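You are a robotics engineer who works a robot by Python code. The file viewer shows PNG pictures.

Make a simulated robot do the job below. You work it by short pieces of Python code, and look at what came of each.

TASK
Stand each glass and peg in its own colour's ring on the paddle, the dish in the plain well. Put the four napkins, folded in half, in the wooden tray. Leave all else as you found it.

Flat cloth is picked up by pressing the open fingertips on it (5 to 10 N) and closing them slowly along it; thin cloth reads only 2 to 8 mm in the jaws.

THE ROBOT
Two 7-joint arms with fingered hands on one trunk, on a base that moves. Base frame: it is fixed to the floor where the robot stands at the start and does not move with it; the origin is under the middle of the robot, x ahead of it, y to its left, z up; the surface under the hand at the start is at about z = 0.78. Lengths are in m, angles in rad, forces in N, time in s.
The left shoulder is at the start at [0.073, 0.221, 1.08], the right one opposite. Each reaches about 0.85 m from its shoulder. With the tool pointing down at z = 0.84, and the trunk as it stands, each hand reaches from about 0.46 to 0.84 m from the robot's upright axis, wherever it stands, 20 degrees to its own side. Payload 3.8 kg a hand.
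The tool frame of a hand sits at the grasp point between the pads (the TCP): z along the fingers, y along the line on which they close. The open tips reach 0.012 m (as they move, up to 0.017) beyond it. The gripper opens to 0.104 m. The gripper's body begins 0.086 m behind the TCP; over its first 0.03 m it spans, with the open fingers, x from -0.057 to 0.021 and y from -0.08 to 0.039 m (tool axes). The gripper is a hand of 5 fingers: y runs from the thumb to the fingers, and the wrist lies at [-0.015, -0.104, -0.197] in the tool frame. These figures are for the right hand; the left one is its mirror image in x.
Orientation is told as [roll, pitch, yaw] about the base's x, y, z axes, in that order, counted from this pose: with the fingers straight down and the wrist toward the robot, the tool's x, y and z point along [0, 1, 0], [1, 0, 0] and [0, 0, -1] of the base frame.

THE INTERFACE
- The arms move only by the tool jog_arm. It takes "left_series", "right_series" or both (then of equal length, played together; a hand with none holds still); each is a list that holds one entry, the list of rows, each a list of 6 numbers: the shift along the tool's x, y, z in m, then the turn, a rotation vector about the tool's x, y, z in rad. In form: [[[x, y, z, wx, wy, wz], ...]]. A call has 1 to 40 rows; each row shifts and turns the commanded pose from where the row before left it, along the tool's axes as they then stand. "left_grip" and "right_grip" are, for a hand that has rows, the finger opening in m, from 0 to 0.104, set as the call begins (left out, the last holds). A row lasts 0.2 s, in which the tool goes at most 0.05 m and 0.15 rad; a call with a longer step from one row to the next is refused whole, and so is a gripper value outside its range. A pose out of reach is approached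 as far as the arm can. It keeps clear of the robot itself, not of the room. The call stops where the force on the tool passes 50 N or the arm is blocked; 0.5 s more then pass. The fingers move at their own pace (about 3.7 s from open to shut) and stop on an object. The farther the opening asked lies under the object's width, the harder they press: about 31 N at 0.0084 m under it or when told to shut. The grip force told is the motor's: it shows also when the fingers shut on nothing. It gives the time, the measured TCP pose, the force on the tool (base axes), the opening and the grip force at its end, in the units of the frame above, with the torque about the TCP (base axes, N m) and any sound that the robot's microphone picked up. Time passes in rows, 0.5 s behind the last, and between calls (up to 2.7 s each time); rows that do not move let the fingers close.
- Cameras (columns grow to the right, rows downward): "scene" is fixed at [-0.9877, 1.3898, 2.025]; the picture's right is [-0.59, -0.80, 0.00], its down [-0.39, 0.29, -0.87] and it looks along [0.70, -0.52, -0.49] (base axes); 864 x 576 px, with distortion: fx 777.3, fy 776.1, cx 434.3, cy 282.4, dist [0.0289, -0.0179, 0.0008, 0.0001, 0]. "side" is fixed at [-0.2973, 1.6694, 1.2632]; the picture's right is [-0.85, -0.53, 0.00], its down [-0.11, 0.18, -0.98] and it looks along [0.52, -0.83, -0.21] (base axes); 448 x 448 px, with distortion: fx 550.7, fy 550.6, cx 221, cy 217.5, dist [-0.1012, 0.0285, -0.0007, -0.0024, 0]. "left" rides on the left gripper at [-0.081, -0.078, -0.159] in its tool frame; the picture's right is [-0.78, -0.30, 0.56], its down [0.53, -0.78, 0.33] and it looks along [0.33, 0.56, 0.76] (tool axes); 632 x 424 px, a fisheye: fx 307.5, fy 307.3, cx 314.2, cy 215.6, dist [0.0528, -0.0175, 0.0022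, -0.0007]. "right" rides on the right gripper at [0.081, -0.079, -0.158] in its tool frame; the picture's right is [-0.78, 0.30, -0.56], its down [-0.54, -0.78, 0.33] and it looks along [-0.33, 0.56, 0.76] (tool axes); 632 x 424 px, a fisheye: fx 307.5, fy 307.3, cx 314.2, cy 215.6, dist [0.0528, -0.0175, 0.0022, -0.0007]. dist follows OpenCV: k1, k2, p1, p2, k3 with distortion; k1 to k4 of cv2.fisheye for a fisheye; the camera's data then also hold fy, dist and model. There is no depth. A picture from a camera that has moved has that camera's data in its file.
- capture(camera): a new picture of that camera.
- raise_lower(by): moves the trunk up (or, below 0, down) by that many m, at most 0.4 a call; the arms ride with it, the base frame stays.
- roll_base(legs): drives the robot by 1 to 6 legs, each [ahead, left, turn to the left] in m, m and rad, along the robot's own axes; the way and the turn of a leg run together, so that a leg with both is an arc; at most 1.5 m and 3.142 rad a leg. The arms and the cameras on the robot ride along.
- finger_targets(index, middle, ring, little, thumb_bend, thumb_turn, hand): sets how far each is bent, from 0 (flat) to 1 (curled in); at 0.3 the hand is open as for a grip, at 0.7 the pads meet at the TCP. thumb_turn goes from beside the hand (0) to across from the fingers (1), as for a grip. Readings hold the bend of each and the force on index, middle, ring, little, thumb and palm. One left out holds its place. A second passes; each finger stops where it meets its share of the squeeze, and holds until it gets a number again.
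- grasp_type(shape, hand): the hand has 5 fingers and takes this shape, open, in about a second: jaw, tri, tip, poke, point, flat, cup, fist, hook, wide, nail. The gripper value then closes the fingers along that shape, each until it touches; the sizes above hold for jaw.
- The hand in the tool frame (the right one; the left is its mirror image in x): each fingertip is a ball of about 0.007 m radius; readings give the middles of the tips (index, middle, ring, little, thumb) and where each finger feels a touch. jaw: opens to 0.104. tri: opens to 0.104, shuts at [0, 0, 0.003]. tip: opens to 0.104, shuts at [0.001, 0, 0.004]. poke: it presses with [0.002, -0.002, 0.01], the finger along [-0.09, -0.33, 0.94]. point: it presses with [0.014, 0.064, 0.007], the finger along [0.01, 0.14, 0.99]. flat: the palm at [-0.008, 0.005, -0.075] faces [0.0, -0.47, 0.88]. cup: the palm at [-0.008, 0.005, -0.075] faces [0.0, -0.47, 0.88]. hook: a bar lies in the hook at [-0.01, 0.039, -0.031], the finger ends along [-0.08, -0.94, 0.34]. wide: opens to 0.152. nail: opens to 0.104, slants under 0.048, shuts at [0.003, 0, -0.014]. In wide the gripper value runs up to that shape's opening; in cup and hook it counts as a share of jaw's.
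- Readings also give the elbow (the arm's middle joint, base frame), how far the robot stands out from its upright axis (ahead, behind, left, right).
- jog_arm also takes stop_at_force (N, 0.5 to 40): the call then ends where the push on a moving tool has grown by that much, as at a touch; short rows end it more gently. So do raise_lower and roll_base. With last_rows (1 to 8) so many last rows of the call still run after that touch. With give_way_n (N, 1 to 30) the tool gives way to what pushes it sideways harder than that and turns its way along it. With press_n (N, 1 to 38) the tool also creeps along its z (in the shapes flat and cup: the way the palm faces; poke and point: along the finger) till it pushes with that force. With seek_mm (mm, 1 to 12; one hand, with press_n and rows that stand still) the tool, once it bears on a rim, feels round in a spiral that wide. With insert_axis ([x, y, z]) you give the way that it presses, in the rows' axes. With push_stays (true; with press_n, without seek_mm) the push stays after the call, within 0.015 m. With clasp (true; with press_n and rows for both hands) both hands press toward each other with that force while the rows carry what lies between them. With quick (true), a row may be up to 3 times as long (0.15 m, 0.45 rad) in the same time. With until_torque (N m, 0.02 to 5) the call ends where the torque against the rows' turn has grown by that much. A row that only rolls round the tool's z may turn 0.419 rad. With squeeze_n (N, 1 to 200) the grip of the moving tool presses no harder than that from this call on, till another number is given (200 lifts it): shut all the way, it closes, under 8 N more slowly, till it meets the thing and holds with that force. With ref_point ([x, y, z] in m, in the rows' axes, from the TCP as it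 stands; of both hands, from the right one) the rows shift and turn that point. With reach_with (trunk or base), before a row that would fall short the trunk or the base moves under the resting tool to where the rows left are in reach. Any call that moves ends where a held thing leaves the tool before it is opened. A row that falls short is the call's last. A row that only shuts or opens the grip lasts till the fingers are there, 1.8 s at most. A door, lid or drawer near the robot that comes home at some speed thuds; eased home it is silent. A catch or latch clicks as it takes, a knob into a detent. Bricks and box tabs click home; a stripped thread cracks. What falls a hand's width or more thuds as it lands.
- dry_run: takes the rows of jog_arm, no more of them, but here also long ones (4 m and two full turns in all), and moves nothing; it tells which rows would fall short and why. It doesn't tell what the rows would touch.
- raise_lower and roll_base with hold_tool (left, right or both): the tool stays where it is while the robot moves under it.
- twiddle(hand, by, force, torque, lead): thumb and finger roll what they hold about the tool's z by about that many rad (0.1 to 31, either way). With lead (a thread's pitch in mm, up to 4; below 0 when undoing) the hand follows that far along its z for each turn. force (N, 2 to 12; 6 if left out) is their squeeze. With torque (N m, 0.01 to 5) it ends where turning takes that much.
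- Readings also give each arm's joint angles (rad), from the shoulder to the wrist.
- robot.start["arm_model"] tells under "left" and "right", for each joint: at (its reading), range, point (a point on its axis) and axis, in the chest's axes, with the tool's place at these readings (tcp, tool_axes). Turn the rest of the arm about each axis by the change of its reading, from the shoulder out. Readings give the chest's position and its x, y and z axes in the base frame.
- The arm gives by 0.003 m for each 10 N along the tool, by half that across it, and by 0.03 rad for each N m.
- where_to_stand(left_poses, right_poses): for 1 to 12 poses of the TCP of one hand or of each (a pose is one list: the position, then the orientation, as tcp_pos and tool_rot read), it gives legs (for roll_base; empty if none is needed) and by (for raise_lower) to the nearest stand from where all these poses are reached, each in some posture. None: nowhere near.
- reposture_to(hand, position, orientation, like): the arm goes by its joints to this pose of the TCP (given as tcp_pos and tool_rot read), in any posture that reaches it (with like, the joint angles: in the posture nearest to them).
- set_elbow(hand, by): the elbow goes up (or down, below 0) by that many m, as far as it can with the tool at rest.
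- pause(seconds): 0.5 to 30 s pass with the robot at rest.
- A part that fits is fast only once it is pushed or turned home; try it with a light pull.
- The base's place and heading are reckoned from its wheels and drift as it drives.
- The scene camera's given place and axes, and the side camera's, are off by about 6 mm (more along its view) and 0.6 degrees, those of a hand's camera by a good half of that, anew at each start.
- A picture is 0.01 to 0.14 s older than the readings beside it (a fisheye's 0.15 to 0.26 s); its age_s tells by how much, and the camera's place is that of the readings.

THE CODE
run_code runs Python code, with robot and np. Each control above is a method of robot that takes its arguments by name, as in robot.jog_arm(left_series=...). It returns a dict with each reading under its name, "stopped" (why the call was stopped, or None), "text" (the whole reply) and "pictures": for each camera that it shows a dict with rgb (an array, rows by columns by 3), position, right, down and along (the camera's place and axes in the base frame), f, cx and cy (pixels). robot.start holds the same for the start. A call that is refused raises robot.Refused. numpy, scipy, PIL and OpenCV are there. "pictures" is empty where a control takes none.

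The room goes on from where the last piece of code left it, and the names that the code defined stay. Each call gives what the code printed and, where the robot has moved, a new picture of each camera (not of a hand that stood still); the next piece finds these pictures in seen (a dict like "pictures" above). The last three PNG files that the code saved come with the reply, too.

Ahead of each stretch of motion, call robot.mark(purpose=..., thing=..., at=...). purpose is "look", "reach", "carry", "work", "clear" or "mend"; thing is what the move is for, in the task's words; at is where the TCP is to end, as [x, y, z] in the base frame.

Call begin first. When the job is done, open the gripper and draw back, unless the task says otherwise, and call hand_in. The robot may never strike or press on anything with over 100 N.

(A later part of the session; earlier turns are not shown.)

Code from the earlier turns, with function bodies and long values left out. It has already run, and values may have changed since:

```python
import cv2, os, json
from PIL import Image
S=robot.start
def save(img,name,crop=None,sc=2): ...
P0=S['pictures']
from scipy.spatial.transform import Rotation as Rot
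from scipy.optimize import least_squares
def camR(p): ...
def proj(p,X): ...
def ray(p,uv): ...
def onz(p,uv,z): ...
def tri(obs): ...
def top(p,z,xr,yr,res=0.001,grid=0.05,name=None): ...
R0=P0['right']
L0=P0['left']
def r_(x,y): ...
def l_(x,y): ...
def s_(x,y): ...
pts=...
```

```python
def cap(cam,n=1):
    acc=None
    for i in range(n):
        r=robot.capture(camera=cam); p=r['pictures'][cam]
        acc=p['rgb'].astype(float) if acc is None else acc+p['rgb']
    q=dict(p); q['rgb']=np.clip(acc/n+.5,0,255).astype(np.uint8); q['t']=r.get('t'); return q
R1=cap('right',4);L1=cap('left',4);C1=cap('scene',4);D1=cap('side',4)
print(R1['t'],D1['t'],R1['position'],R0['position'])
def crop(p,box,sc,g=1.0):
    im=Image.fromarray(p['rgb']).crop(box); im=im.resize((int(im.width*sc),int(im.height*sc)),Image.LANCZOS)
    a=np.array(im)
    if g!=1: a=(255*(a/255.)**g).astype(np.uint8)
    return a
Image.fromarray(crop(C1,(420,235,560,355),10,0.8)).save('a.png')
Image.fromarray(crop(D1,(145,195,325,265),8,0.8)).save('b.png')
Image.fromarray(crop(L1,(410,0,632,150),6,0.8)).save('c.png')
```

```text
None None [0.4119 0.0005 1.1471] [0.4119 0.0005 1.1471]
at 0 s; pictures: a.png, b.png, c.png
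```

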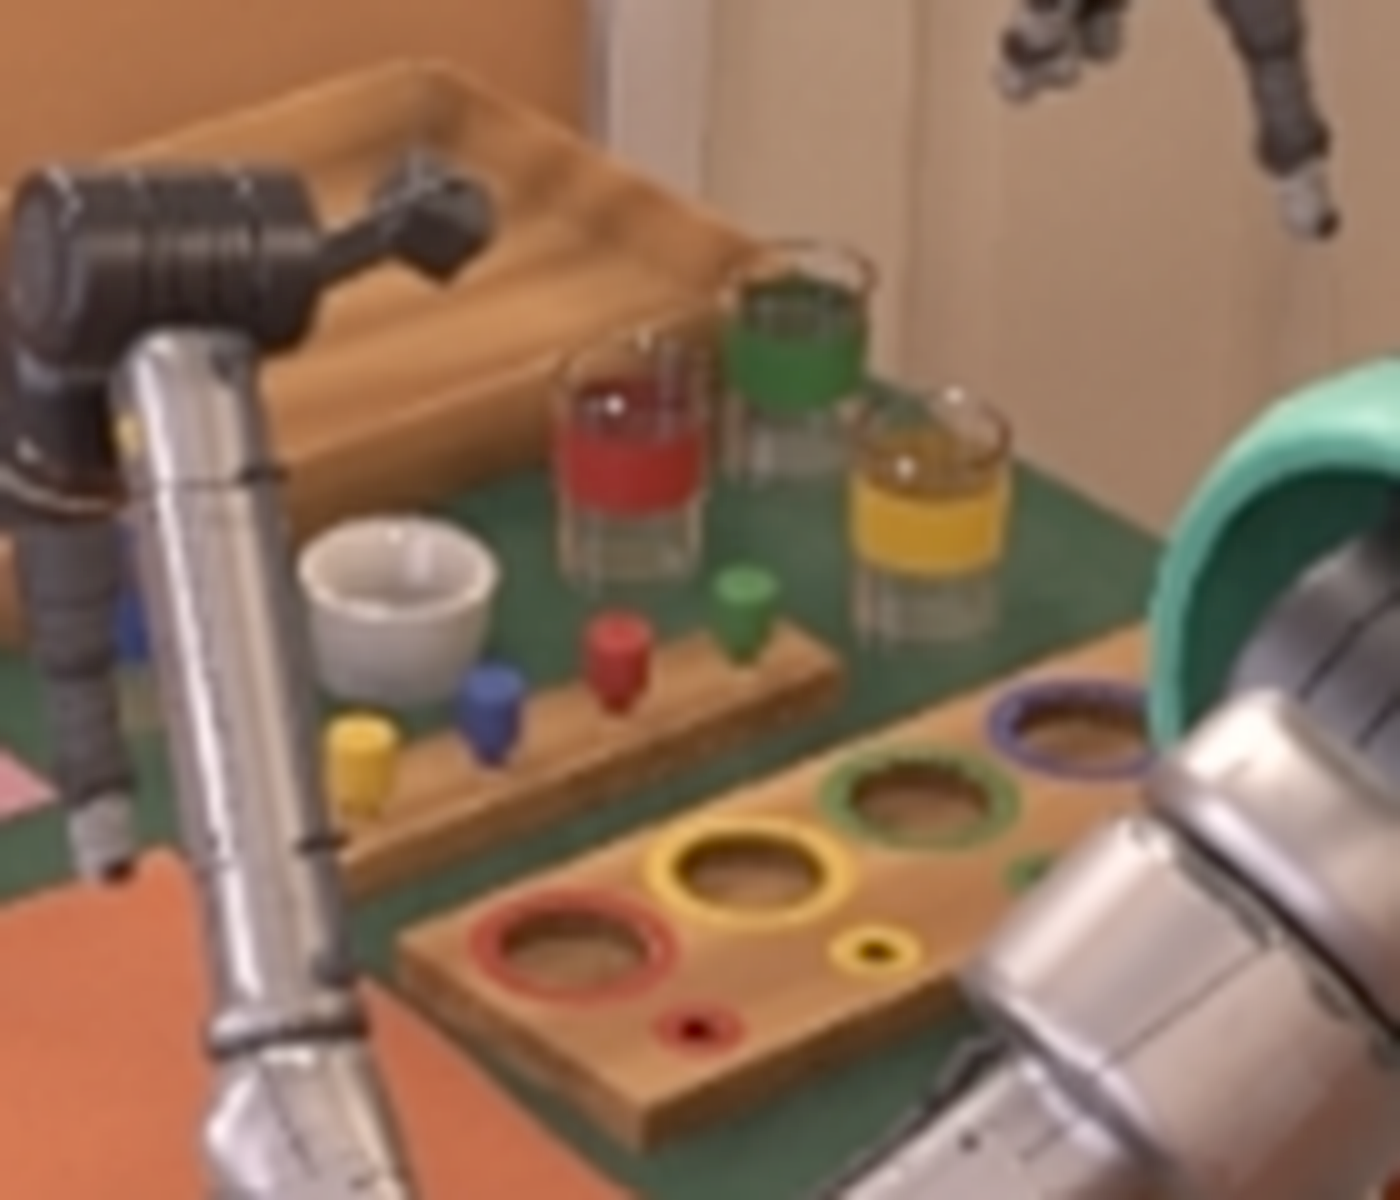

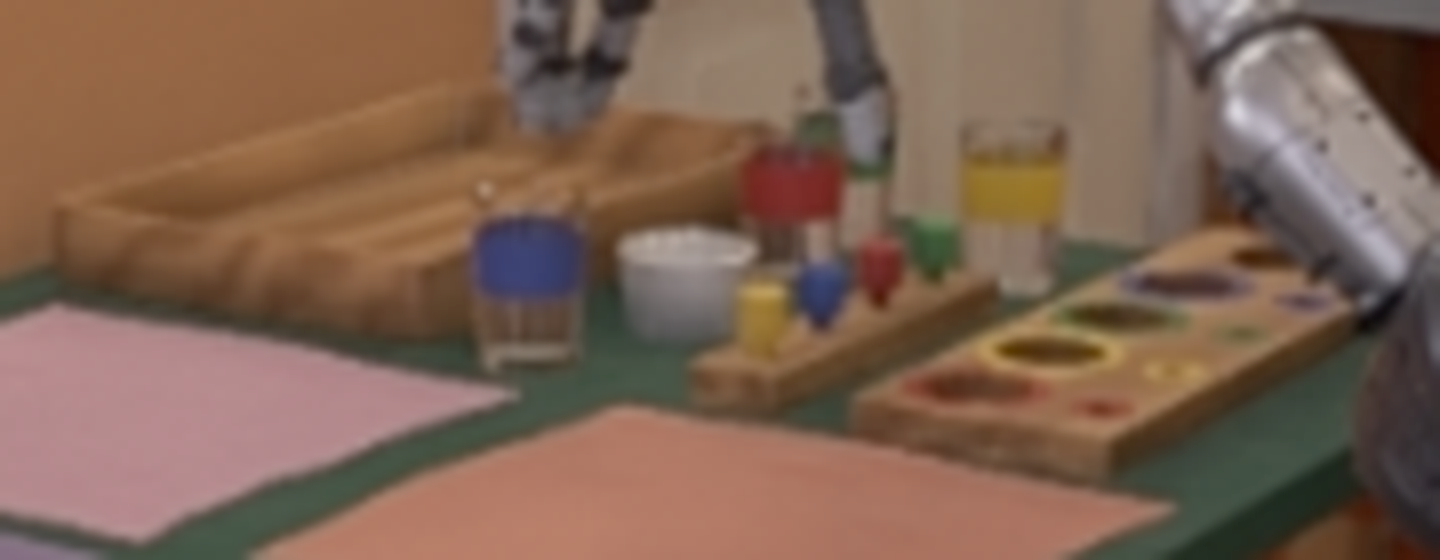

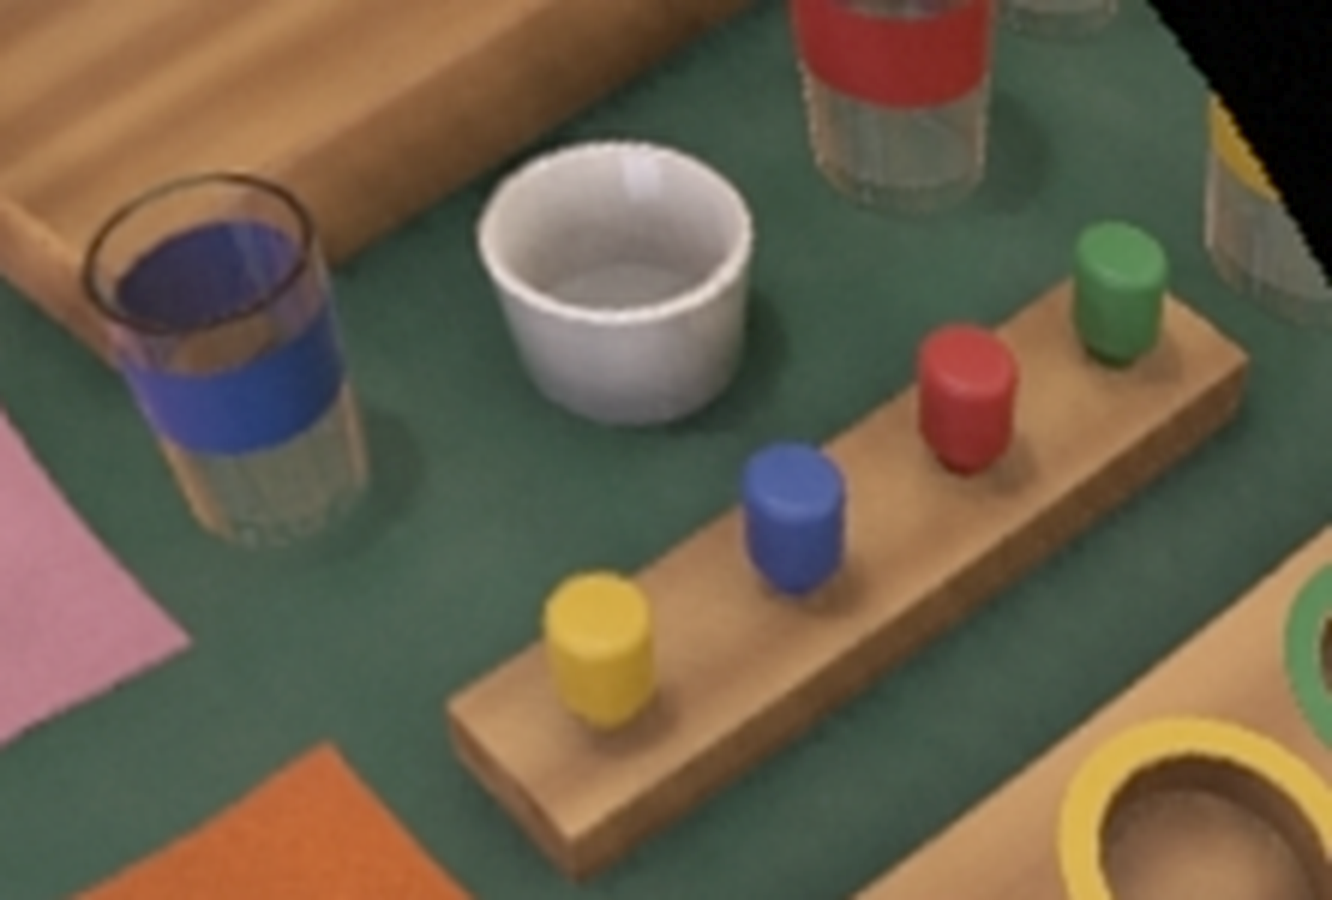

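```python
from scipy.ndimage import map_coordinates, gaussian_filter
def circ(c,r,n=72):
    a=np.linspace(0,2*np.pi,n,endpoint=False)
    return np.stack([c[0]+r*np.cos(a),c[1]+r*np.sin(a),np.full(n,c[2])],-1)
def samp(img,uv):
    return np.stack([map_coordinates(img[...,k].astype(float),[uv[...,1],uv[...,0]],order=3,mode='nearest') for k in range(3)],-1)
def edges(p,c,r,w=3.0,mode='edge',n=72,arc=None):
    X=circ(c,r,n); uv=proj(p,X); t=np.roll(uv,-1,0)-np.roll(uv,1,0); nr=np.stack([t[:,1],-t[:,0]],-1); nr/=np.linalg.norm(nr,axis=1)[:,None]
    s=np.arange(-w,w+1e-6,0.1); P=uv[:,None]+nr[:,None]*s[None,:,None]
    V=samp(p['rgb'],P)
    if mode=='edge':
        V=gaussian_filter(V,(0,4,0),mode='nearest'); g=np.linalg.norm(np.gradient(V,axis=1),axis=-1)
    elif mode=='chroma':
        V=gaussian_filter(V,(0,4,0),mode='nearest'); V=V/(V.sum(-1,keepdims=True)+10); g=np.linalg.norm(np.gradient(V,axis=1),axis=-1)
    elif mode=='dark':
        V=V.sum(-1); g=gaussian_filter(V,(0,12),mode='nearest')-gaussian_filter(V,(0,3),mode='nearest')
    elif mode=='bright':
        V=V.sum(-1); g=gaussian_filter(V,(0,3),mode='nearest')
    i=g.argmax(1); ok=(i>1)&(i<len(s)-2)&(uv[:,0]>3)&(uv[:,1]>3)&(uv[:,0]<p['rgb'].shape[1]-4)&(uv[:,1]<p['rgb'].shape[0]-4)&(V.reshape(n,-1).max(1)>(0.2 if mode=='chroma' else 25))
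    if arc is not None:
        a=np.arctan2(X[:,1]-c[1],X[:,0]-c[0]); ok&=np.abs((a-arc[0]+np.pi)%(2*np.pi)-np.pi)<arc[1]
    return P[np.arange(n),i][ok]
def fitc(p,c,r,w=3,mode='edge',it=3,fixr=False,arc=None):
    c=np.array(c,float)
    for k in range(it):
        E=edges(p,c,r,w if k==0 else min(w,2),mode,arc=arc); W=onz(p,E,c[2])
        if fixr:
            s=least_squares(lambda q:np.hypot(W[:,0]-q[0],W[:,1]-q[1])-r,[c[0],c[1]],loss='cauchy',f_scale=0.0004)
        else:
            s=least_squares(lambda q:np.hypot(W[:,0]-q[0],W[:,1]-q[1])-q[2],[c[0],c[1],r],loss='cauchy',f_scale=0.0004); r=s.x[2]
        c[:2]=s.x[:2]
    return c,r,np.median(np.abs(s.fun)),len(E)
zp=0.794
def tv(px,py): return np.array([0.95-py*0.0008,0.85-px*0.0008,0.78])
def reh(p,X,z): return onz(p,proj(p,X),z)
ring={};sm={}
for k,a,b in [('red',(861,579),(862,653)),('yellow',(950,578),(951,652)),('green',(1039,577),(1040,651)),('blue',(1128,576),(1128,650))]:
    c,r,e,n=fitc(R1,reh(R1,tv(*a),zp),0.031);ring[k]=c;print(k,c,r,e,n, 'inner',fitc(R1,c,0.0238,2))
    c,r,e,n=fitc(R1,reh(R1,tv(*b),zp),0.0135);sm[k]=c;print('  sm',c,r,e,n,'inner',fitc(R1,c,0.0055,2))
print('plain',fitc(R1,reh(R1,tv(1220,601),zp),0.0285))
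print('L red',fitc(L1,ring['red'],0.031,4),fitc(L1,sm['red'],0.0135,4),fitc(L1,ring['yellow'],0.031,4))
gl={}
for k,a in [('blue',(444,172)),('red',(763,445)),('green',(935,527)),('yellow',(784,670))]:
    c,r,e,n=fitc(R1,onz(R1,r_(*a),0.852),0.0235,3,'dark');gl[k]=c;print(k,c,r,e,n)
print(fitc(L1,gl['blue'],0.0235,4,'dark'))
print('dish',fitc(R1,[0.6612,0.0779,0.817],0.03,3),fitc(L1,[0.6612,0.0779,0.817],0.03,3))
def overlay(p,shapes,box,sc,g=0.8):
    a=crop(p,box,sc,g).copy()
    for X in shapes:
        uv=(proj(p,np.array(X))-np.array(box[:2])+.5)*sc-.5
        for u in uv: cv2.circle(a,(int(round(u[0])),int(round(u[1]))),1,(0,255,255),-1)
    return a
sh=[]
for k,c in gl.items(): sh+=[circ(c,0.0245),circ([c[0],c[1],0.78],0.0205)]
for k in ['ypeg','bpeg','rpeg','gpeg']:
    c=tri([(R0,pts[k][0]),(L0,pts[k][1])])[0]; sh+=[circ(c,0.0095,24),circ(c-[0,0,0.02],0.0095,24)]
sh+=[circ([0.6612,0.0779,0.817],0.03),circ([0.6612,0.0779,0.78],0.025)]
Image.fromarray(overlay(R1,sh,(60,30,350,270),5)).save('a.png')
Image.fromarray(overlay(L1,sh,(410,0,632,150),6)).save('b.png')
Image.fromarray(overlay(D1,sh,(145,195,325,265),8)).save('c.png')
```

```text
red [0.4834 0.1554 0.794 ] 0.03101938701679137 0.00011953374724441197 72 inner (array([0.4834, 0.1553, 0.794 ]), np.float64(0.022933365785478076), np.float64(0.000127937468868803), 72)
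  sm [0.427  0.1542 0.794 ] 0.01328294882139787 0.00011358443639348896 72 inner (array([0.427, 0.154, 0.794]), np.float64(0.0053488789277815006), np.float64(5.5009826029402825e-05), 72)
yellow [0.4843 0.0869 0.794 ] 0.031015378402637506 0.0001113966627946019 72 inner (array([0.4844, 0.0868, 0.794 ]), np.float64(0.023347305309437866), np.float64(0.00011377123277553011), 72)
  sm [0.428  0.0859 0.794 ] 0.013285545809428199 0.0001027109778968735 72 inner (array([0.428 , 0.0858, 0.794 ]), np.float64(0.00569642864177126), np.float64(7.673200343090783e-06), 72)
green [0.4852 0.0186 0.794 ] 0.03078644654500423 0.00011171746178441529 72 inner (array([0.4852, 0.0186, 0.794 ]), np.float64(0.022892143919809035), np.float64(0.00011985159067804708), 72)
  sm [0.429  0.0176 0.794 ] 0.013097559574657724 8.972378649819805e-05 72 inner (array([0.4289, 0.0177, 0.794 ]), np.float64(0.0053553816265007265), np.float64(0.00010490451486523276), 72)
blue [ 0.4861 -0.0495  0.794 ] 0.030695929931500006 0.00020833536680739742 72 inner (array([ 0.486 , -0.0495,  0.794 ]), np.float64(0.02275782621677519), np.float64(0.00021626125699238108), 72)
  sm [ 0.4299 -0.0504  0.794 ] 0.013077563124700336 0.00010785298006638164 72 inner (array([ 0.4297, -0.0505,  0.794 ]), np.float64(0.005248036116654526), np.float64(0.00010582688636740466), 72)
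plain (array([ 0.467 , -0.1205,  0.794 ]), np.float64(0.028661890268978578), np.float64(0.0001364678746103333), 72)
L red (array([0.4804, 0.1549, 0.794 ]), np.float64(0.031030258441683962), np.float64(0.00011127560673027635), 72) (array([0.4237, 0.1548, 0.794 ]), np.float64(0.013273338484107484), np.float64(0.00010614118416839638), 72) (array([0.4808, 0.0863, 0.794 ]), np.float64(0.031093926673432682), np.float64(0.00011959018668325147), 51)
blue [0.6886 0.1657 0.852 ] 0.023600585908468138 0.000172210655948999 70
red [ 0.6658 -0.0191  0.852 ] 0.02342669923844503 0.00017101166547408946 72
green [ 0.6868 -0.1056  0.852 ] 0.023527111627654605 0.00020140668932336 69
yellow [ 0.5811 -0.0698  0.852 ] 0.02327078824307171 0.00012728074045594874 72
(array([0.686 , 0.1664, 0.852 ]), np.float64(0.023603626115627278), np.float64(0.0001883465099426461), 72)
dish (array([0.6631, 0.0779, 0.817 ]), np.float64(0.03013387170981252), np.float64(0.00015229076587983809), 72) (array([0.6597, 0.0795, 0.817 ]), np.float64(0.030188556469610498), np.float64(0.0001648137252798932), 72)
at 0 s; pictures: a.png, b.png, c.png
```

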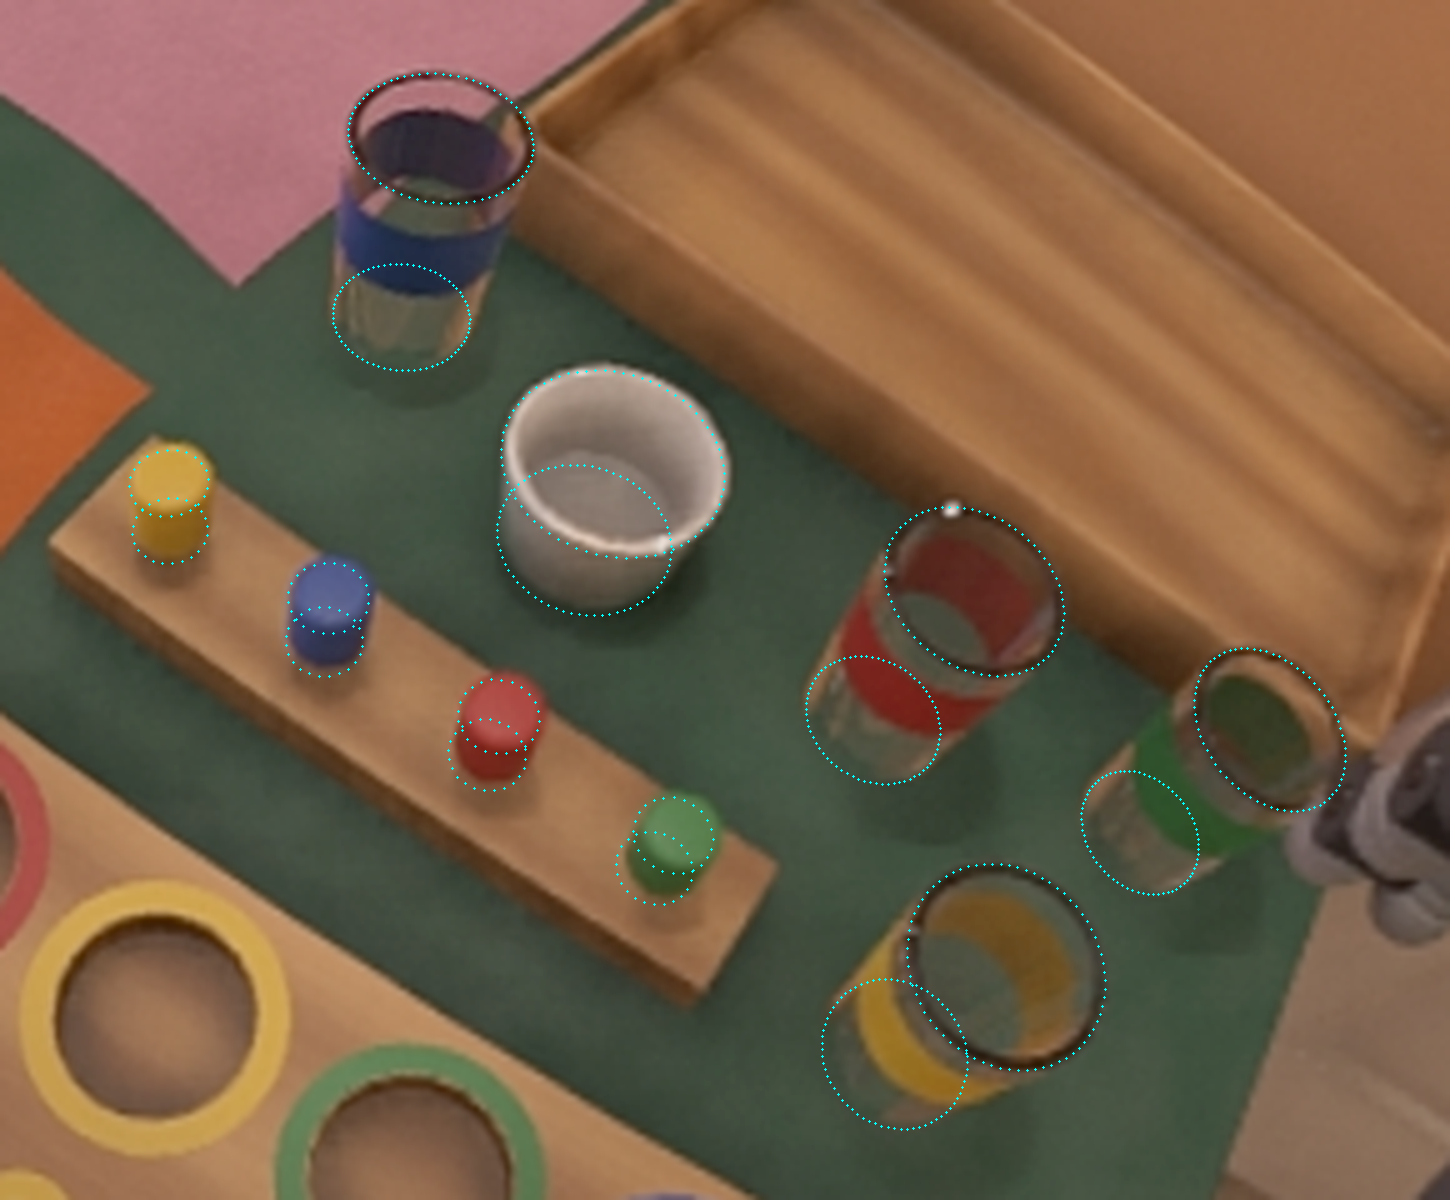

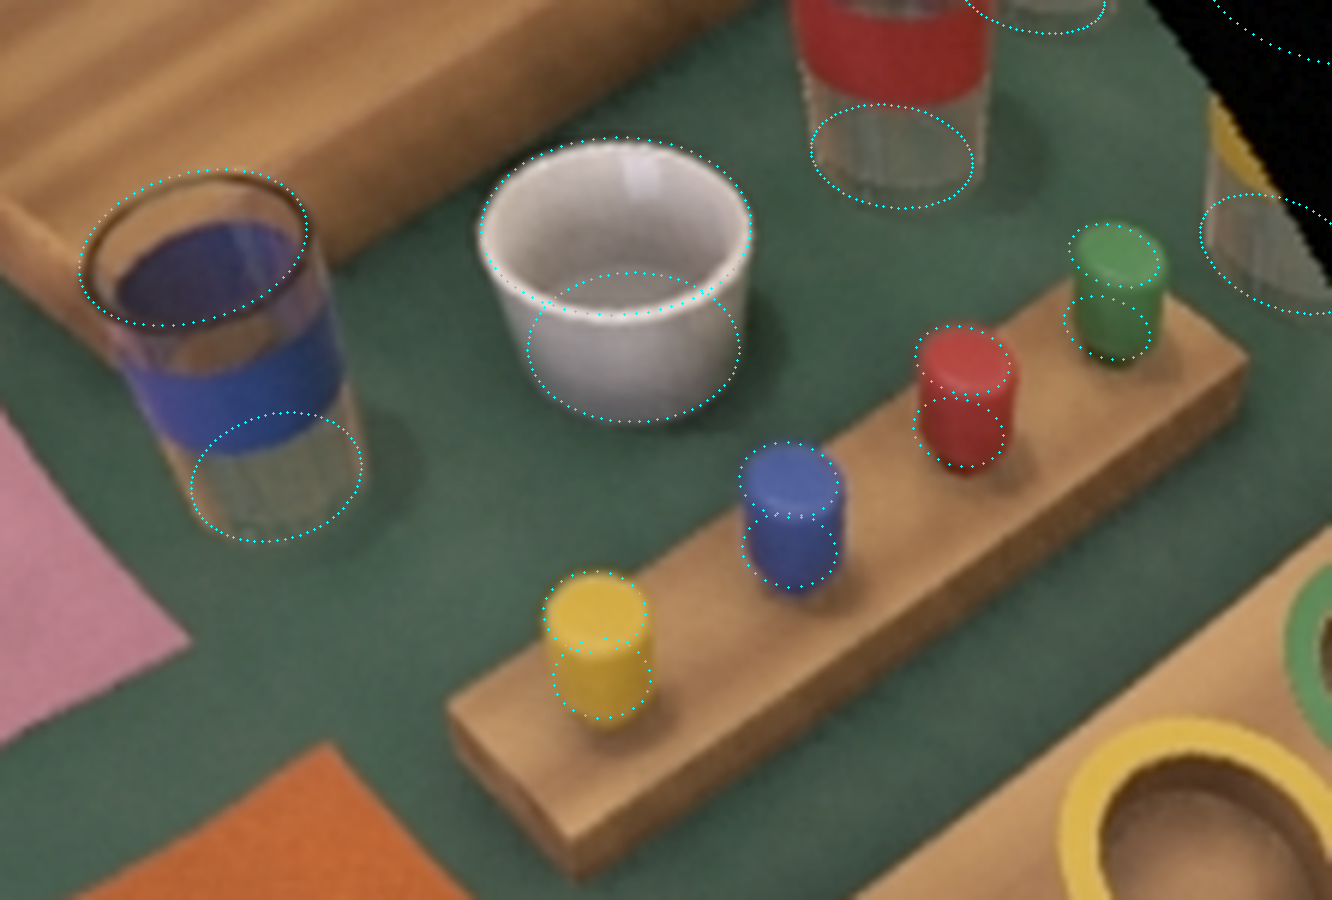

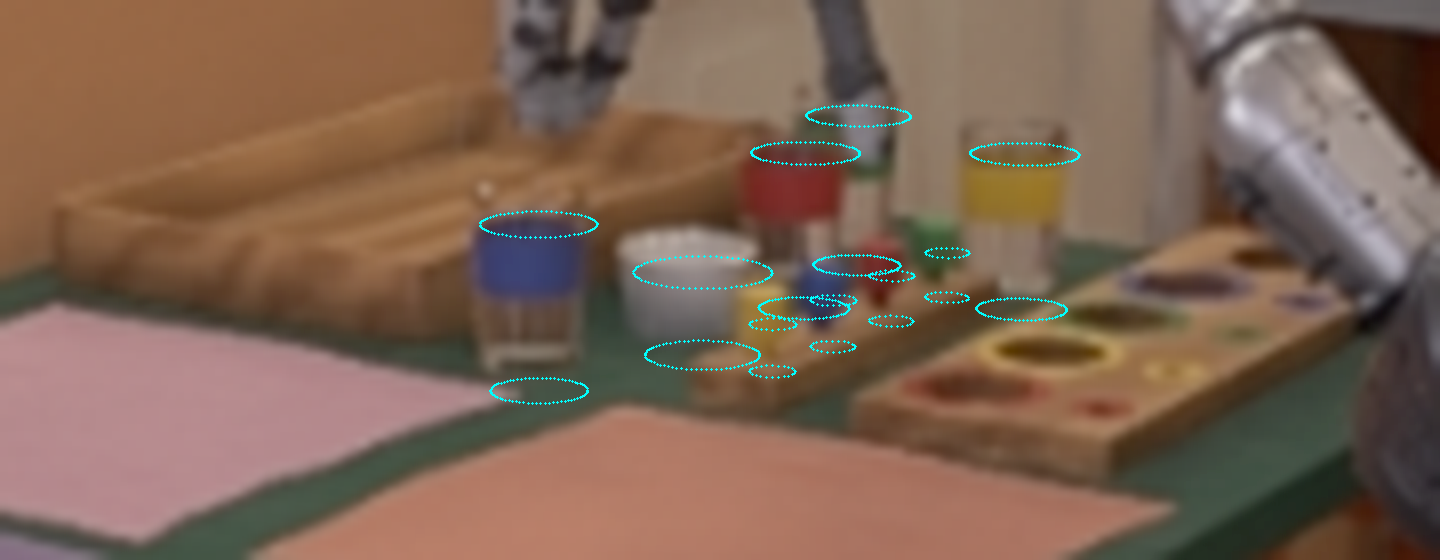

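```python
RB=np.array([[0,1,0],[1,0,0],[0,0,-1.]])
def RR(rpy): return Rot.from_euler('xyz',rpy).as_matrix()@RB
def rpy(R): return Rot.from_matrix(R@RB.T).as_euler('xyz')
ST=dict(S)
CMD={h:[np.array(S[h+'_tcp_pos'],float),RR(S[h+'_tool_rot'])] for h in ('left','right')}
def rows_from(start,poses):
    p,R=start;out=[]
    for q,Q in poses:
        out.append([float(v) for v in np.r_[R.T@(q-p),Rot.from_matrix(R.T@Q).as_rotvec()]]);p,R=q,Q
    return out
def dry(h,wps):
    poses=[(np.array(p,float),RR(r)) for p,r in wps]
    r=robot.dry_run(**{h+'_series':[rows_from(CMD[h],poses)]})
    return r['text']
for h,y in [('right',0),('right',0.4),('left',0),('left',-0.5)]:
    print(h,y,dry(h,[([0.58,0.01,0.87],[0,0,y]),([0.58,0.01,0.812],[0,0,y]),([0.58,0.158,0.812],[0,0,y]),([0.427,0.154,0.85],[0,0,y]),([0.427,0.154,0.812],[0,0,y]),([0.428,0.086,0.812],[0,0,y]),([0.429,0.018,0.812],[0,0,y]),([0.43,-0.05,0.812],[0,0,y])]))
print(dry('right',[([0.688,0.166,0.92],[0,0,0]),([0.688,0.166,0.835],[0,0,0]),([0.687,-0.106,0.835],[0,0,0]),([0.483,0.155,0.92],[0,0,0]),([0.483,0.155,0.84],[0,0,0]),([0.486,-0.05,0.84],[0,0,0]),([0.467,-0.12,0.81],[0,0,0])]))
```

```text
right 0 every row is in reach
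right fingertips at the last pose, as now bent (base frame): [[0.488, -0.044, 0.809], [0.489, -0.061, 0.808], [0.489, -0.078, 0.812], [0.487, -0.093, 0.831], [0.371, -0.05, 0.81]]
right 0.4 every row is in reach
right fingertips at the last pose, as now bent (base frame): [[0.481, -0.022, 0.809], [0.488, -0.037, 0.808], [0.495, -0.053, 0.812], [0.499, -0.068, 0.831], [0.375, -0.073, 0.81]]
left 0 every row is in reach
left fingertips at the last pose, as now bent (base frame): [[0.488, -0.056, 0.809], [0.489, -0.039, 0.808], [0.49, -0.022, 0.812], [0.487, -0.007, 0.831], [0.371, -0.05, 0.81]]
left -0.5 every row is in reach
left fingertips at the last pose, as now bent (base frame): [[0.478, -0.083, 0.809], [0.487, -0.068, 0.808], [0.496, -0.054, 0.812], [0.5, -0.039, 0.831], [0.378, -0.022, 0.81]]
right hand would fall short: row 1, 2 (row 1: joint 2 at its end (1 is at the shoulder); short by 0.013 m and 0.0 rad; another posture of the arm reaches the last pose; with reach_with the robot looks for a place from which the rows are in reach)
right fingertips at the last pose, as now bent (base frame): [[0.525, -0.114, 0.807], [0.526, -0.131, 0.806], [0.526, -0.148, 0.81], [0.524, -0.163, 0.829], [0.408, -0.12, 0.808]]
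at 0 s; pictures: scene, side
```

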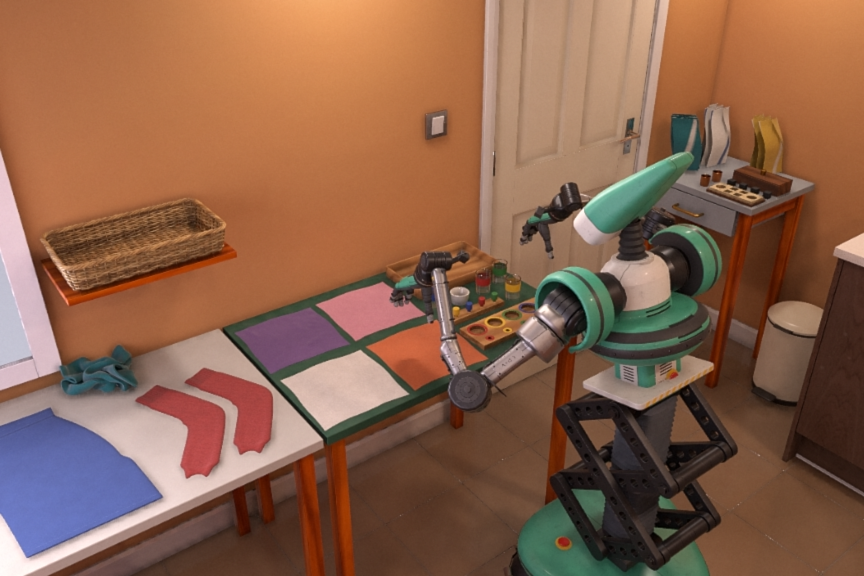

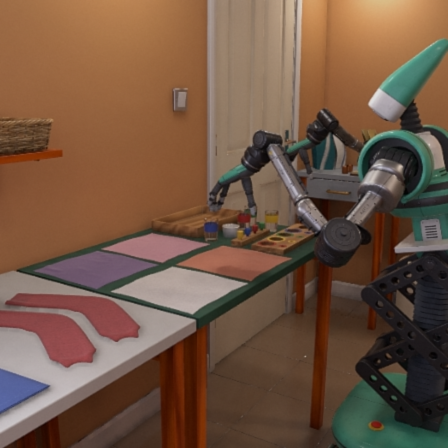

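```python
LOG=[]
def upd(r,hands=('left','right'),show=True):
    global ST
    ST={**ST,**r}; LOG.append({k:v for k,v in r.items() if k!='pictures'})
    if r.get('stopped'): print('STOPPED:',r['stopped'])
    if show:
        for h in hands:
            if h+'_tcp_pos' in r:
                print(h,'t',r.get('t'),'pos',r[h+'_tcp_pos'],'rot',r[h+'_tool_rot'],'F',r[h+'_force'],'T',r[h+'_torque'],'w',r[h+'_grip_width'],'gf',r[h+'_grip_force'],'ff',r[h+'_finger forces'])
    return r
robot.mark(purpose='reach',thing='red peg',at=[0.58,0.058,0.818])
r=upd(robot.grasp_type(shape='tip',hand='right'),('right',))
print(r['text'])
```

```text
right t 0.9 pos [0.4906, -0.0799, 0.9886] rot [0.004, -0.007, 0.003] F [0.3, 0.0, 0.1] T [0.0, 0.04, 0.01] w 0.1029 gf 0.2 ff [0.0, 0.0, 0.1, 0.1, 0.0, 0.1]
t: 0.9
left_tcp_pos: [0.4671, 0.3738, 0.9496]
left_tool_rot: [-0.002, -0.009, 0.005]
left_force: [-0.1, -0.2, -0.2]
left_torque: [0.01, -0.02, 0.02]
left_grip_width: 0.1038
left_grip_force: 0.0
left_shape: jaw
left_bend: [0.3, 0.3, 0.3, 0.3, 0.3, 0.97]
left_finger forces: [0.0, 0.1, 0.0, 0.1, 0.0, 0.0]
left_fingertips: [[-0.0057, 0.0583, 0.0024], [0.0109, 0.059, 0.0045], [0.0279, 0.0596, -0.0002], [0.0426, 0.0571, -0.0195], [-0.0001, -0.0589, 0.0011]]
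left_joint angles: [0.407, 0.93, 0.356, 2.185, 0.995, -1.737, 0.305]
left_elbow: [0.1308, 0.461, 0.922]
right_tcp_pos: [0.4906, -0.0799, 0.9886]
right_tool_rot: [0.004, -0.007, 0.003]
right_force: [0.3, 0.0, 0.1]
right_torque: [0.0, 0.04, 0.01]
right_grip_width: 0.1029
right_grip_force: 0.2
right_shape: tip
right_bend: [0.31, 0.9, 0.94, 0.92, 0.3, 0.97]
right_finger forces: [0.0, 0.0, 0.1, 0.1, 0.0, 0.1]
right_fingertips: [[0.0007, 0.0583, 0.0029], [-0.0093, -0.0032, -0.043], [-0.0249, -0.0063, -0.0527], [-0.0371, -0.0075, -0.0551], [0.0008, -0.0595, 0.0015]]
right_joint angles: [1.59, 0.684, -1.031, 2.136, -2.152, 1.822, -1.946]
right_elbow: [0.3131, -0.3861, 1.0461]
trunk travel left (down, up): [-0.165, 0.291]
robot x, y, heading: [0.0027, 0.0009, 0.003]
stands out: [0.56, 0.32, 0.54, 0.46]
chest position: [0.034, 0.0, 1.0887]
chest axes: [[0.9755, 0.0, -0.22], [0.0, 1.0, -0.0001], [0.22, 0.0001, 0.9755]]
at 1 s; pictures: scene, side
```

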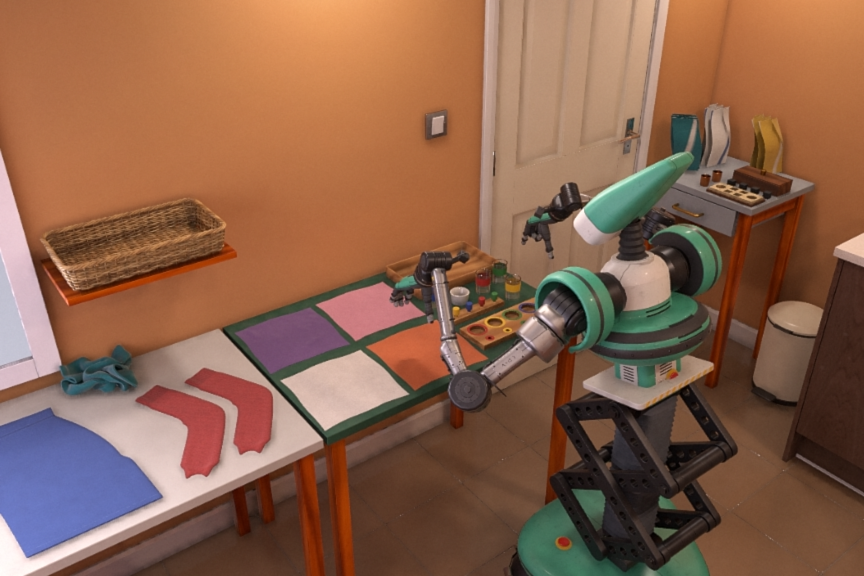

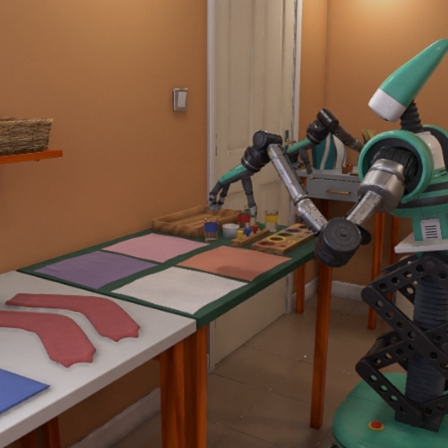

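```python
from scipy.spatial.transform import Slerp
def path(start,wps,v=0.032,w=0.12,blend=0.03,acc=0.4,nmin=2,n=None):
    """poses along a corner-rounded polyline, eased at both ends"""
    P=[start[0]]+[np.array(q,float) for q,_ in wps]; Q=[start[1]]+[(RR(o) if np.ndim(o)==1 else o) for _,o in wps]
    L=[max(np.linalg.norm(P[i+1]-P[i])/v,Rot.from_matrix(Q[i].T@Q[i+1]).magnitude()/w,1e-4) for i in range(len(P)-1)]
    s=np.r_[0,np.cumsum(L)]; T=s[-1]
    ss=np.linspace(0,T,801); X=np.stack([np.interp(ss,s,np.array(P)[:,k]) for k in range(3)],-1)
    if len(P)>2 and blend>0:
        m=int(min(blend/v/T*800,0.9*min(L[0],L[-1])/T*800))
        if m>1:
            Xp=np.r_[2*X[0]-X[m:0:-1],X,2*X[-1]-X[-2:-m-2:-1]]
            ker=np.bartlett(2*m+1);ker/=ker.sum()
            X=np.stack([np.convolve(Xp[:,k],ker,'valid') for k in range(3)],-1)
    sl=Slerp(s,Rot.from_matrix(np.array(Q)))
    def prof(N): return np.minimum(1,np.minimum(acc*(np.arange(N)+1),acc*0.8*(N-np.arange(N))))
    N=nmin
    while prof(N).sum()<T: N+=1
    if n: N=max(n,N)
    u=np.cumsum(prof(N)); u=np.minimum(u/u[-1]*T,T)
    return [(np.array([np.interp(a,ss,X[:,k]) for k in range(3)]),sl(a).as_matrix()) for a in u]
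def meas(h): return [np.array(ST[h+'_tcp_pos'],float),RR(ST[h+'_tool_rot'])]
def play(ser,grip=None,hold=0,show=True,**kw):
    a={}
    for h,poses in ser.items():
        a[h+'_series']=[rows_from(CMD[h],poses)+[[0.]*6]*hold]
        g=grip.get(h) if isinstance(grip,dict) else grip
        if g is not None: a[h+'_grip']=float(g)
    r=robot.jog_arm(**a,**kw); upd(r,tuple(ser),show)
    for h,poses in ser.items():
        if poses: CMD[h]=[poses[-1][0].copy(),poses[-1][1].copy()]
        e=meas(h)[0]-CMD[h][0]
        if show: print('   err mm',np.round(e*1000,1),'rot',np.round(Rot.from_matrix(meas(h)[1]@CMD[h][1].T).as_rotvec(),3))
        if r.get('stopped') or 'press_n' in kw or 'give_way_n' in kw: CMD[h]=meas(h)
    ex=[l for l in r['text'].split('\n') if not l.startswith(('left_','right_','t:','trunk travel','robot x','stands out','chest'))]
    if ex: print('   >>',' | '.join(ex))
    return r
def go(h,wps,grip=None,hold=0,v=0.032,w=0.12,blend=0.03,n=None,**kw):
    return play({h:path(CMD[h],wps,v,w,blend,n=n)},grip,hold,**kw)
PICS=[]
def snap(h,tag,n=2):
    p=cap(h,n); p['tcp']=np.array(ST[h+'_tcp_pos']);p['rot']=np.array(ST[h+'_tool_rot']);p['tag']=tag;p['hand']=h;p['tips']=np.array(ST[h+'_fingertips']); PICS.append(p); return p
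R1.update(tcp=np.array(S['right_tcp_pos']),rot=np.array(S['right_tool_rot']),tag='start',hand='right',tips=np.array(S['right_fingertips']))
L1.update(tcp=np.array(S['left_tcp_pos']),rot=np.array(S['left_tool_rot']),tag='start',hand='left',tips=np.array(S['left_fingertips']))
PICS+=[R1,L1]
Z=[0,0,0]
robot.mark(purpose='reach',thing='red peg',at=[0.58,0.058,0.818])
r=go('right',[([0.575,0.05,0.90],Z),([0.58,0.058,0.855],Z)],grip=0.042)
print(ST['right_fingertips'],ST['chest position'])
R2=snap('right','hover red peg');L2=snap('left','hover red peg')
Image.fromarray(crop(R2,(0,0,632,424),2.2,0.8)).save('a.png')
Image.fromarray(crop(L2,(400,0,632,200),5,0.8)).save('b.png')
```

```text
right t 3.2 pos [0.5799, 0.0581, 0.8549] rot [0.0, 0.0, 0.005] F [-0.3, -0.5, 0.0] T [0.08, -0.04, 0.02] w 0.0412 gf 0.1 ff [0.0, 0.0, 0.0, 0.0, 0.0, 0.0]
   err mm [-0.1  0.1 -0.1] rot [0.    0.    0.005]
   >> right joints allow a turn about the tool's z of: [1.396, -0.873]
[[-0.0005, 0.0279, 0.0036], [-0.0089, -0.0045, -0.0464], [-0.0248, -0.0065, -0.0547], [-0.036, -0.0083, -0.0619], [0.0005, -0.0283, 0.0022]] [0.0339, 0.0002, 1.0891]
at 3 s; pictures: scene, right, side, a.png, b.png
```

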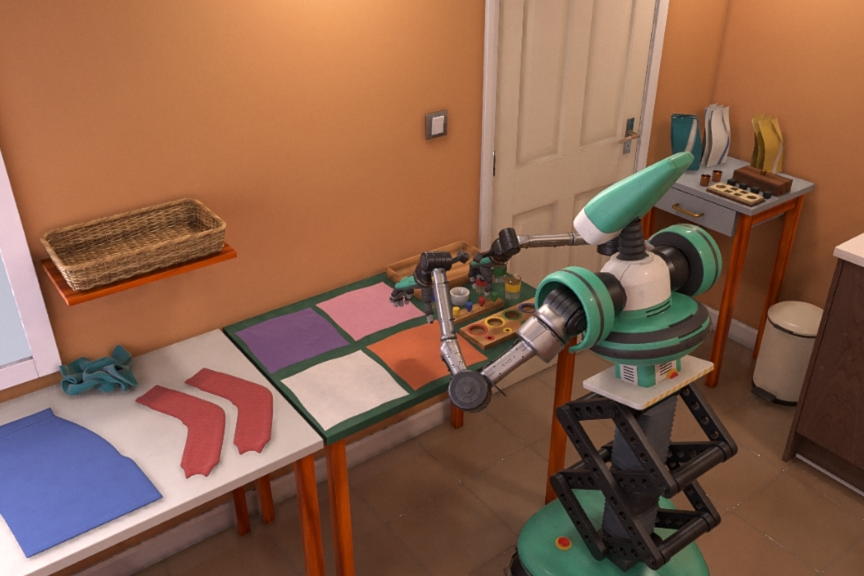

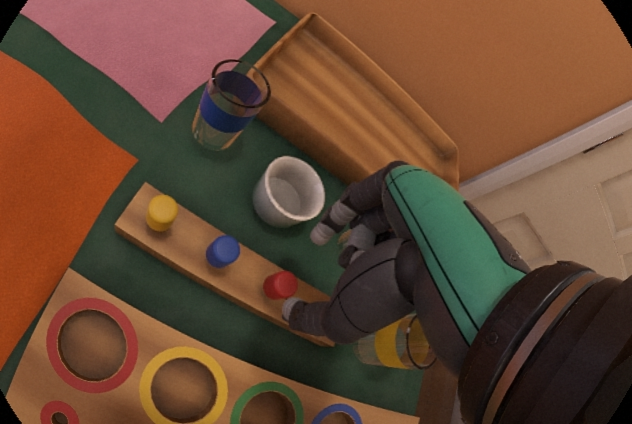

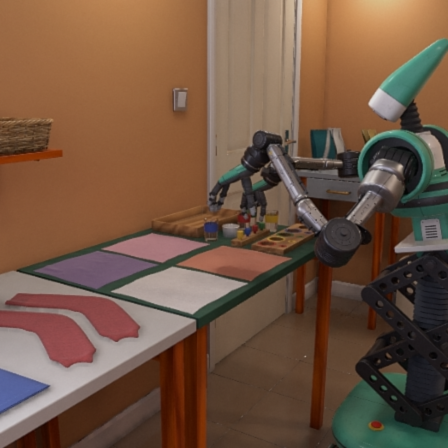

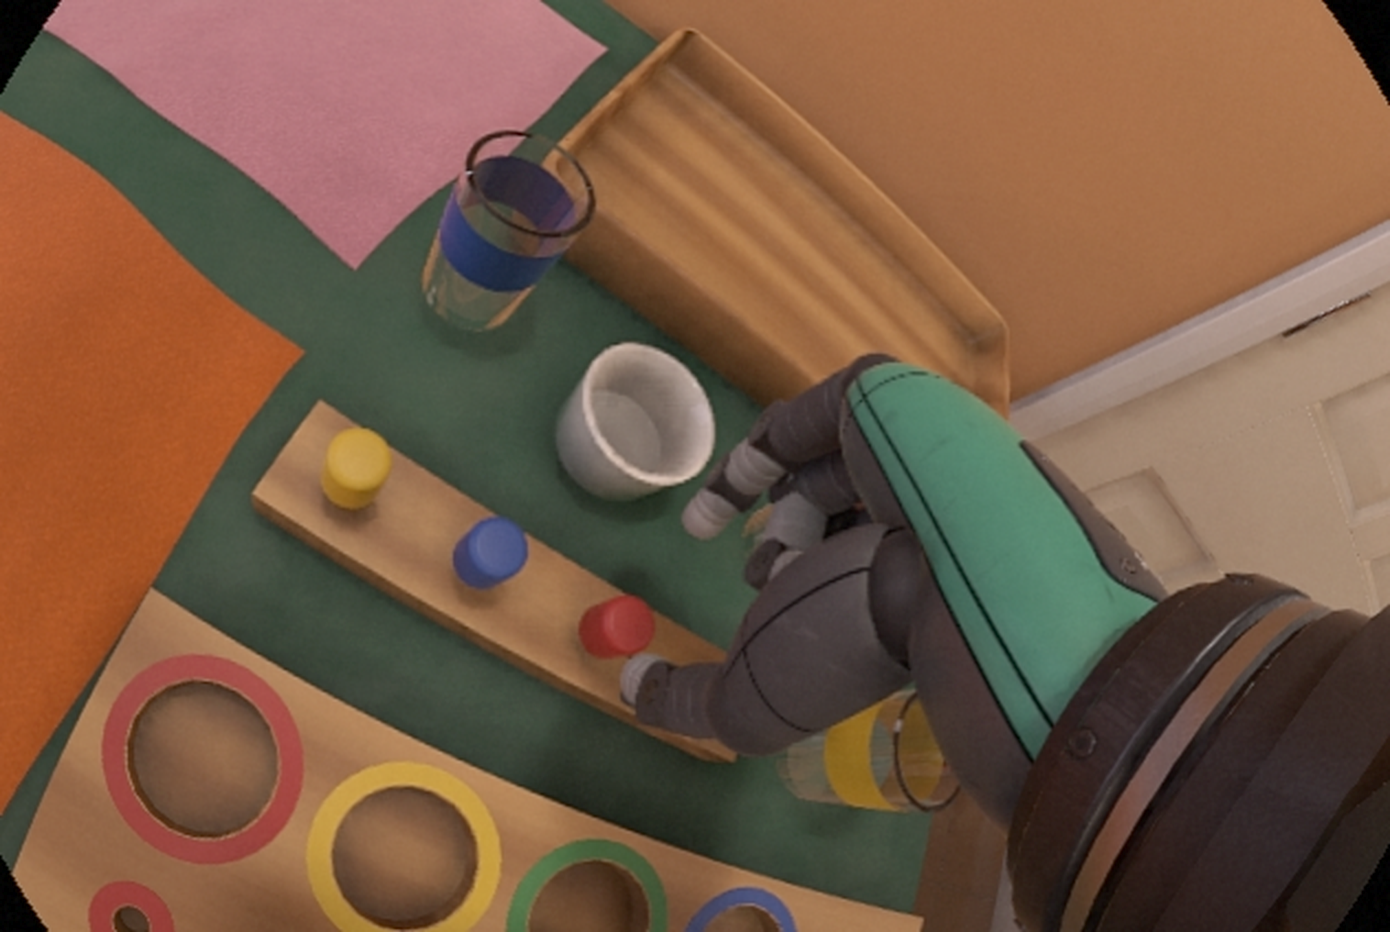

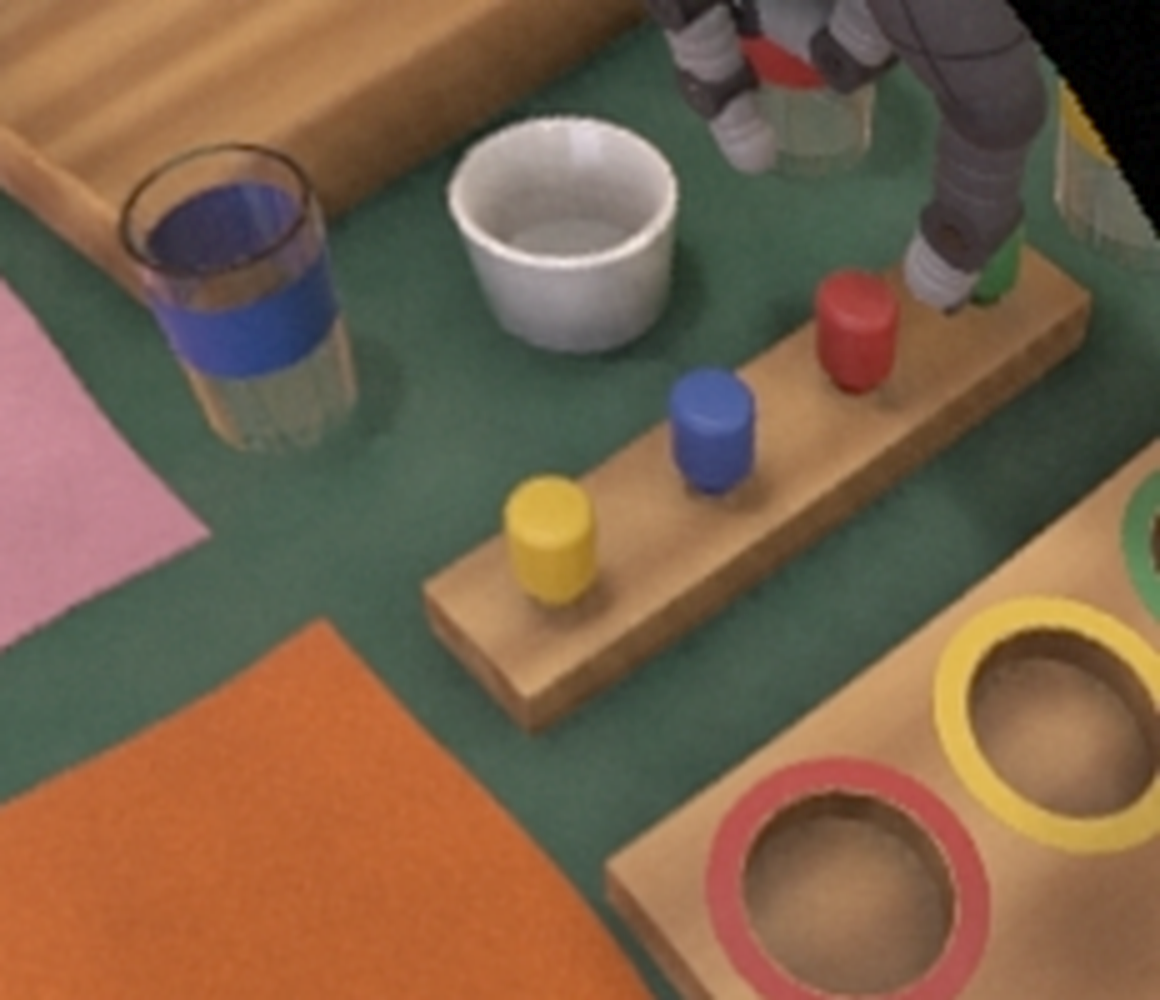

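```python
def toolpose(p):
    # tool pose from the picture's camera data (finer than the readings)
    m=MOUNT[p['hand']]; R=camR(p).T@m[1]; return p['position']-R@m[0],R
MOUNT={}
for h,p in (('right',R1),('left',L1)):
    am=S['arm_model'][h]; Cc=np.array(S['chest axes']).T; Rt=Cc@np.array(am['tool_axes']).T
    U,_,V=np.linalg.svd(Rt);Rt=U@V
    print(rpy(Rt),p['rot'])
    Rt=RR(p['rot']); MOUNT[h]=(Rt.T@(p['position']-p['tcp']),camR(p)@Rt); print(MOUNT[h])
print(RR(R2['rot']).T@(R2['position']-R2['tcp']),camR(R2)@RR(R2['rot']))
def ball(p,c,r,n=40):
    d=c-p['position'];d/=np.linalg.norm(d);a=np.cross(d,[0,0,1.]);a/=np.linalg.norm(a);b=np.cross(d,a);t=np.linspace(0,2*np.pi,n,endpoint=False)
    return c+r*(np.cos(t)[:,None]*a+np.sin(t)[:,None]*b)
def tipsw(p): return p['tcp']+p['tips']@RR(p['rot']).T
peg={'yellow':np.array([0.581,0.1575,0.822]),'blue':np.array([0.581,0.1076,0.822]),'red':np.array([0.5805,0.0578,0.822]),'green':np.array([0.58,0.008,0.822])}
def pegsh(c): return [circ(c,0.0098,24),circ(c-[0,0,0.018],0.0098,24)]
T=tipsw(R2)
sh=sum([pegsh(c) for c in peg.values()],[])
Image.fromarray(overlay(R2,sh+[ball(R2,T[i],0.007) for i in (0,4)],(190,190,380,350),7)).save('a.png')
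Image.fromarray(overlay(L2,sh+[ball(L2,T[i],0.007) for i in (0,4)],(490,0,632,130),9)).save('b.png')
T=tipsw(R1)
Image.fromarray(overlay(R1,[ball(R1,T[i],0.007) for i in range(5)],(240,150,420,400),5)).save('c.png')
for k in ring: print(k,fitc(R2,ring[k],0.031,5))
print(fitc(R2,sm['red'],0.0133,4),fitc(R2,gl['blue'],0.0236,5,'dark'),fitc(R2,[0.6631,0.0779,0.817],0.030,4))
```

```text
[ 0.0037 -0.0079  0.0039] [ 0.004 -0.007  0.003]
(array([ 0.0812, -0.0774, -0.1587]), array([[-0.7765,  0.296 , -0.5563],
       [-0.535 , -0.7761,  0.3337],
       [-0.333 ,  0.5568,  0.761 ]]))
[-0.0011 -0.0085  0.0053] [-0.002 -0.009  0.005]
(array([-0.0821, -0.0782, -0.159 ]), array([[-0.775 , -0.296 ,  0.5584],
       [ 0.5353, -0.7771,  0.3309],
       [ 0.336 ,  0.5554,  0.7607]]))
[ 0.0811 -0.0775 -0.159 ] [[-0.7766  0.2961 -0.556 ]
 [-0.5349 -0.7761  0.3339]
 [-0.3327  0.5567  0.7612]]
red (array([0.4823, 0.1531, 0.794 ]), np.float64(0.03062500138715218), np.float64(6.897501750490094e-05), 72)
yellow (array([0.4834, 0.0854, 0.794 ]), np.float64(0.030595173572329076), np.float64(6.722743094412544e-05), 54)
green (array([0.4846, 0.0182, 0.794 ]), np.float64(0.03038410901905686), np.float64(0.00010258000171620152), 37)
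blue (array([ 0.4854, -0.049 ,  0.794 ]), np.float64(0.030503073724720213), np.float64(8.12298976657997e-05), 24)
(array([0.4265, 0.152 , 0.794 ]), np.float64(0.013195664181632807), np.float64(6.453363805330493e-05), 36) (array([0.6849, 0.1644, 0.852 ]), np.float64(0.02344736607276795), np.float64(0.00013156463629983642), 67) (array([0.6603, 0.0787, 0.817 ]), np.float64(0.029500925043413853), np.float64(0.00012215053059608412), 72)
at 3 s; pictures: a.png, b.png, c.png
```

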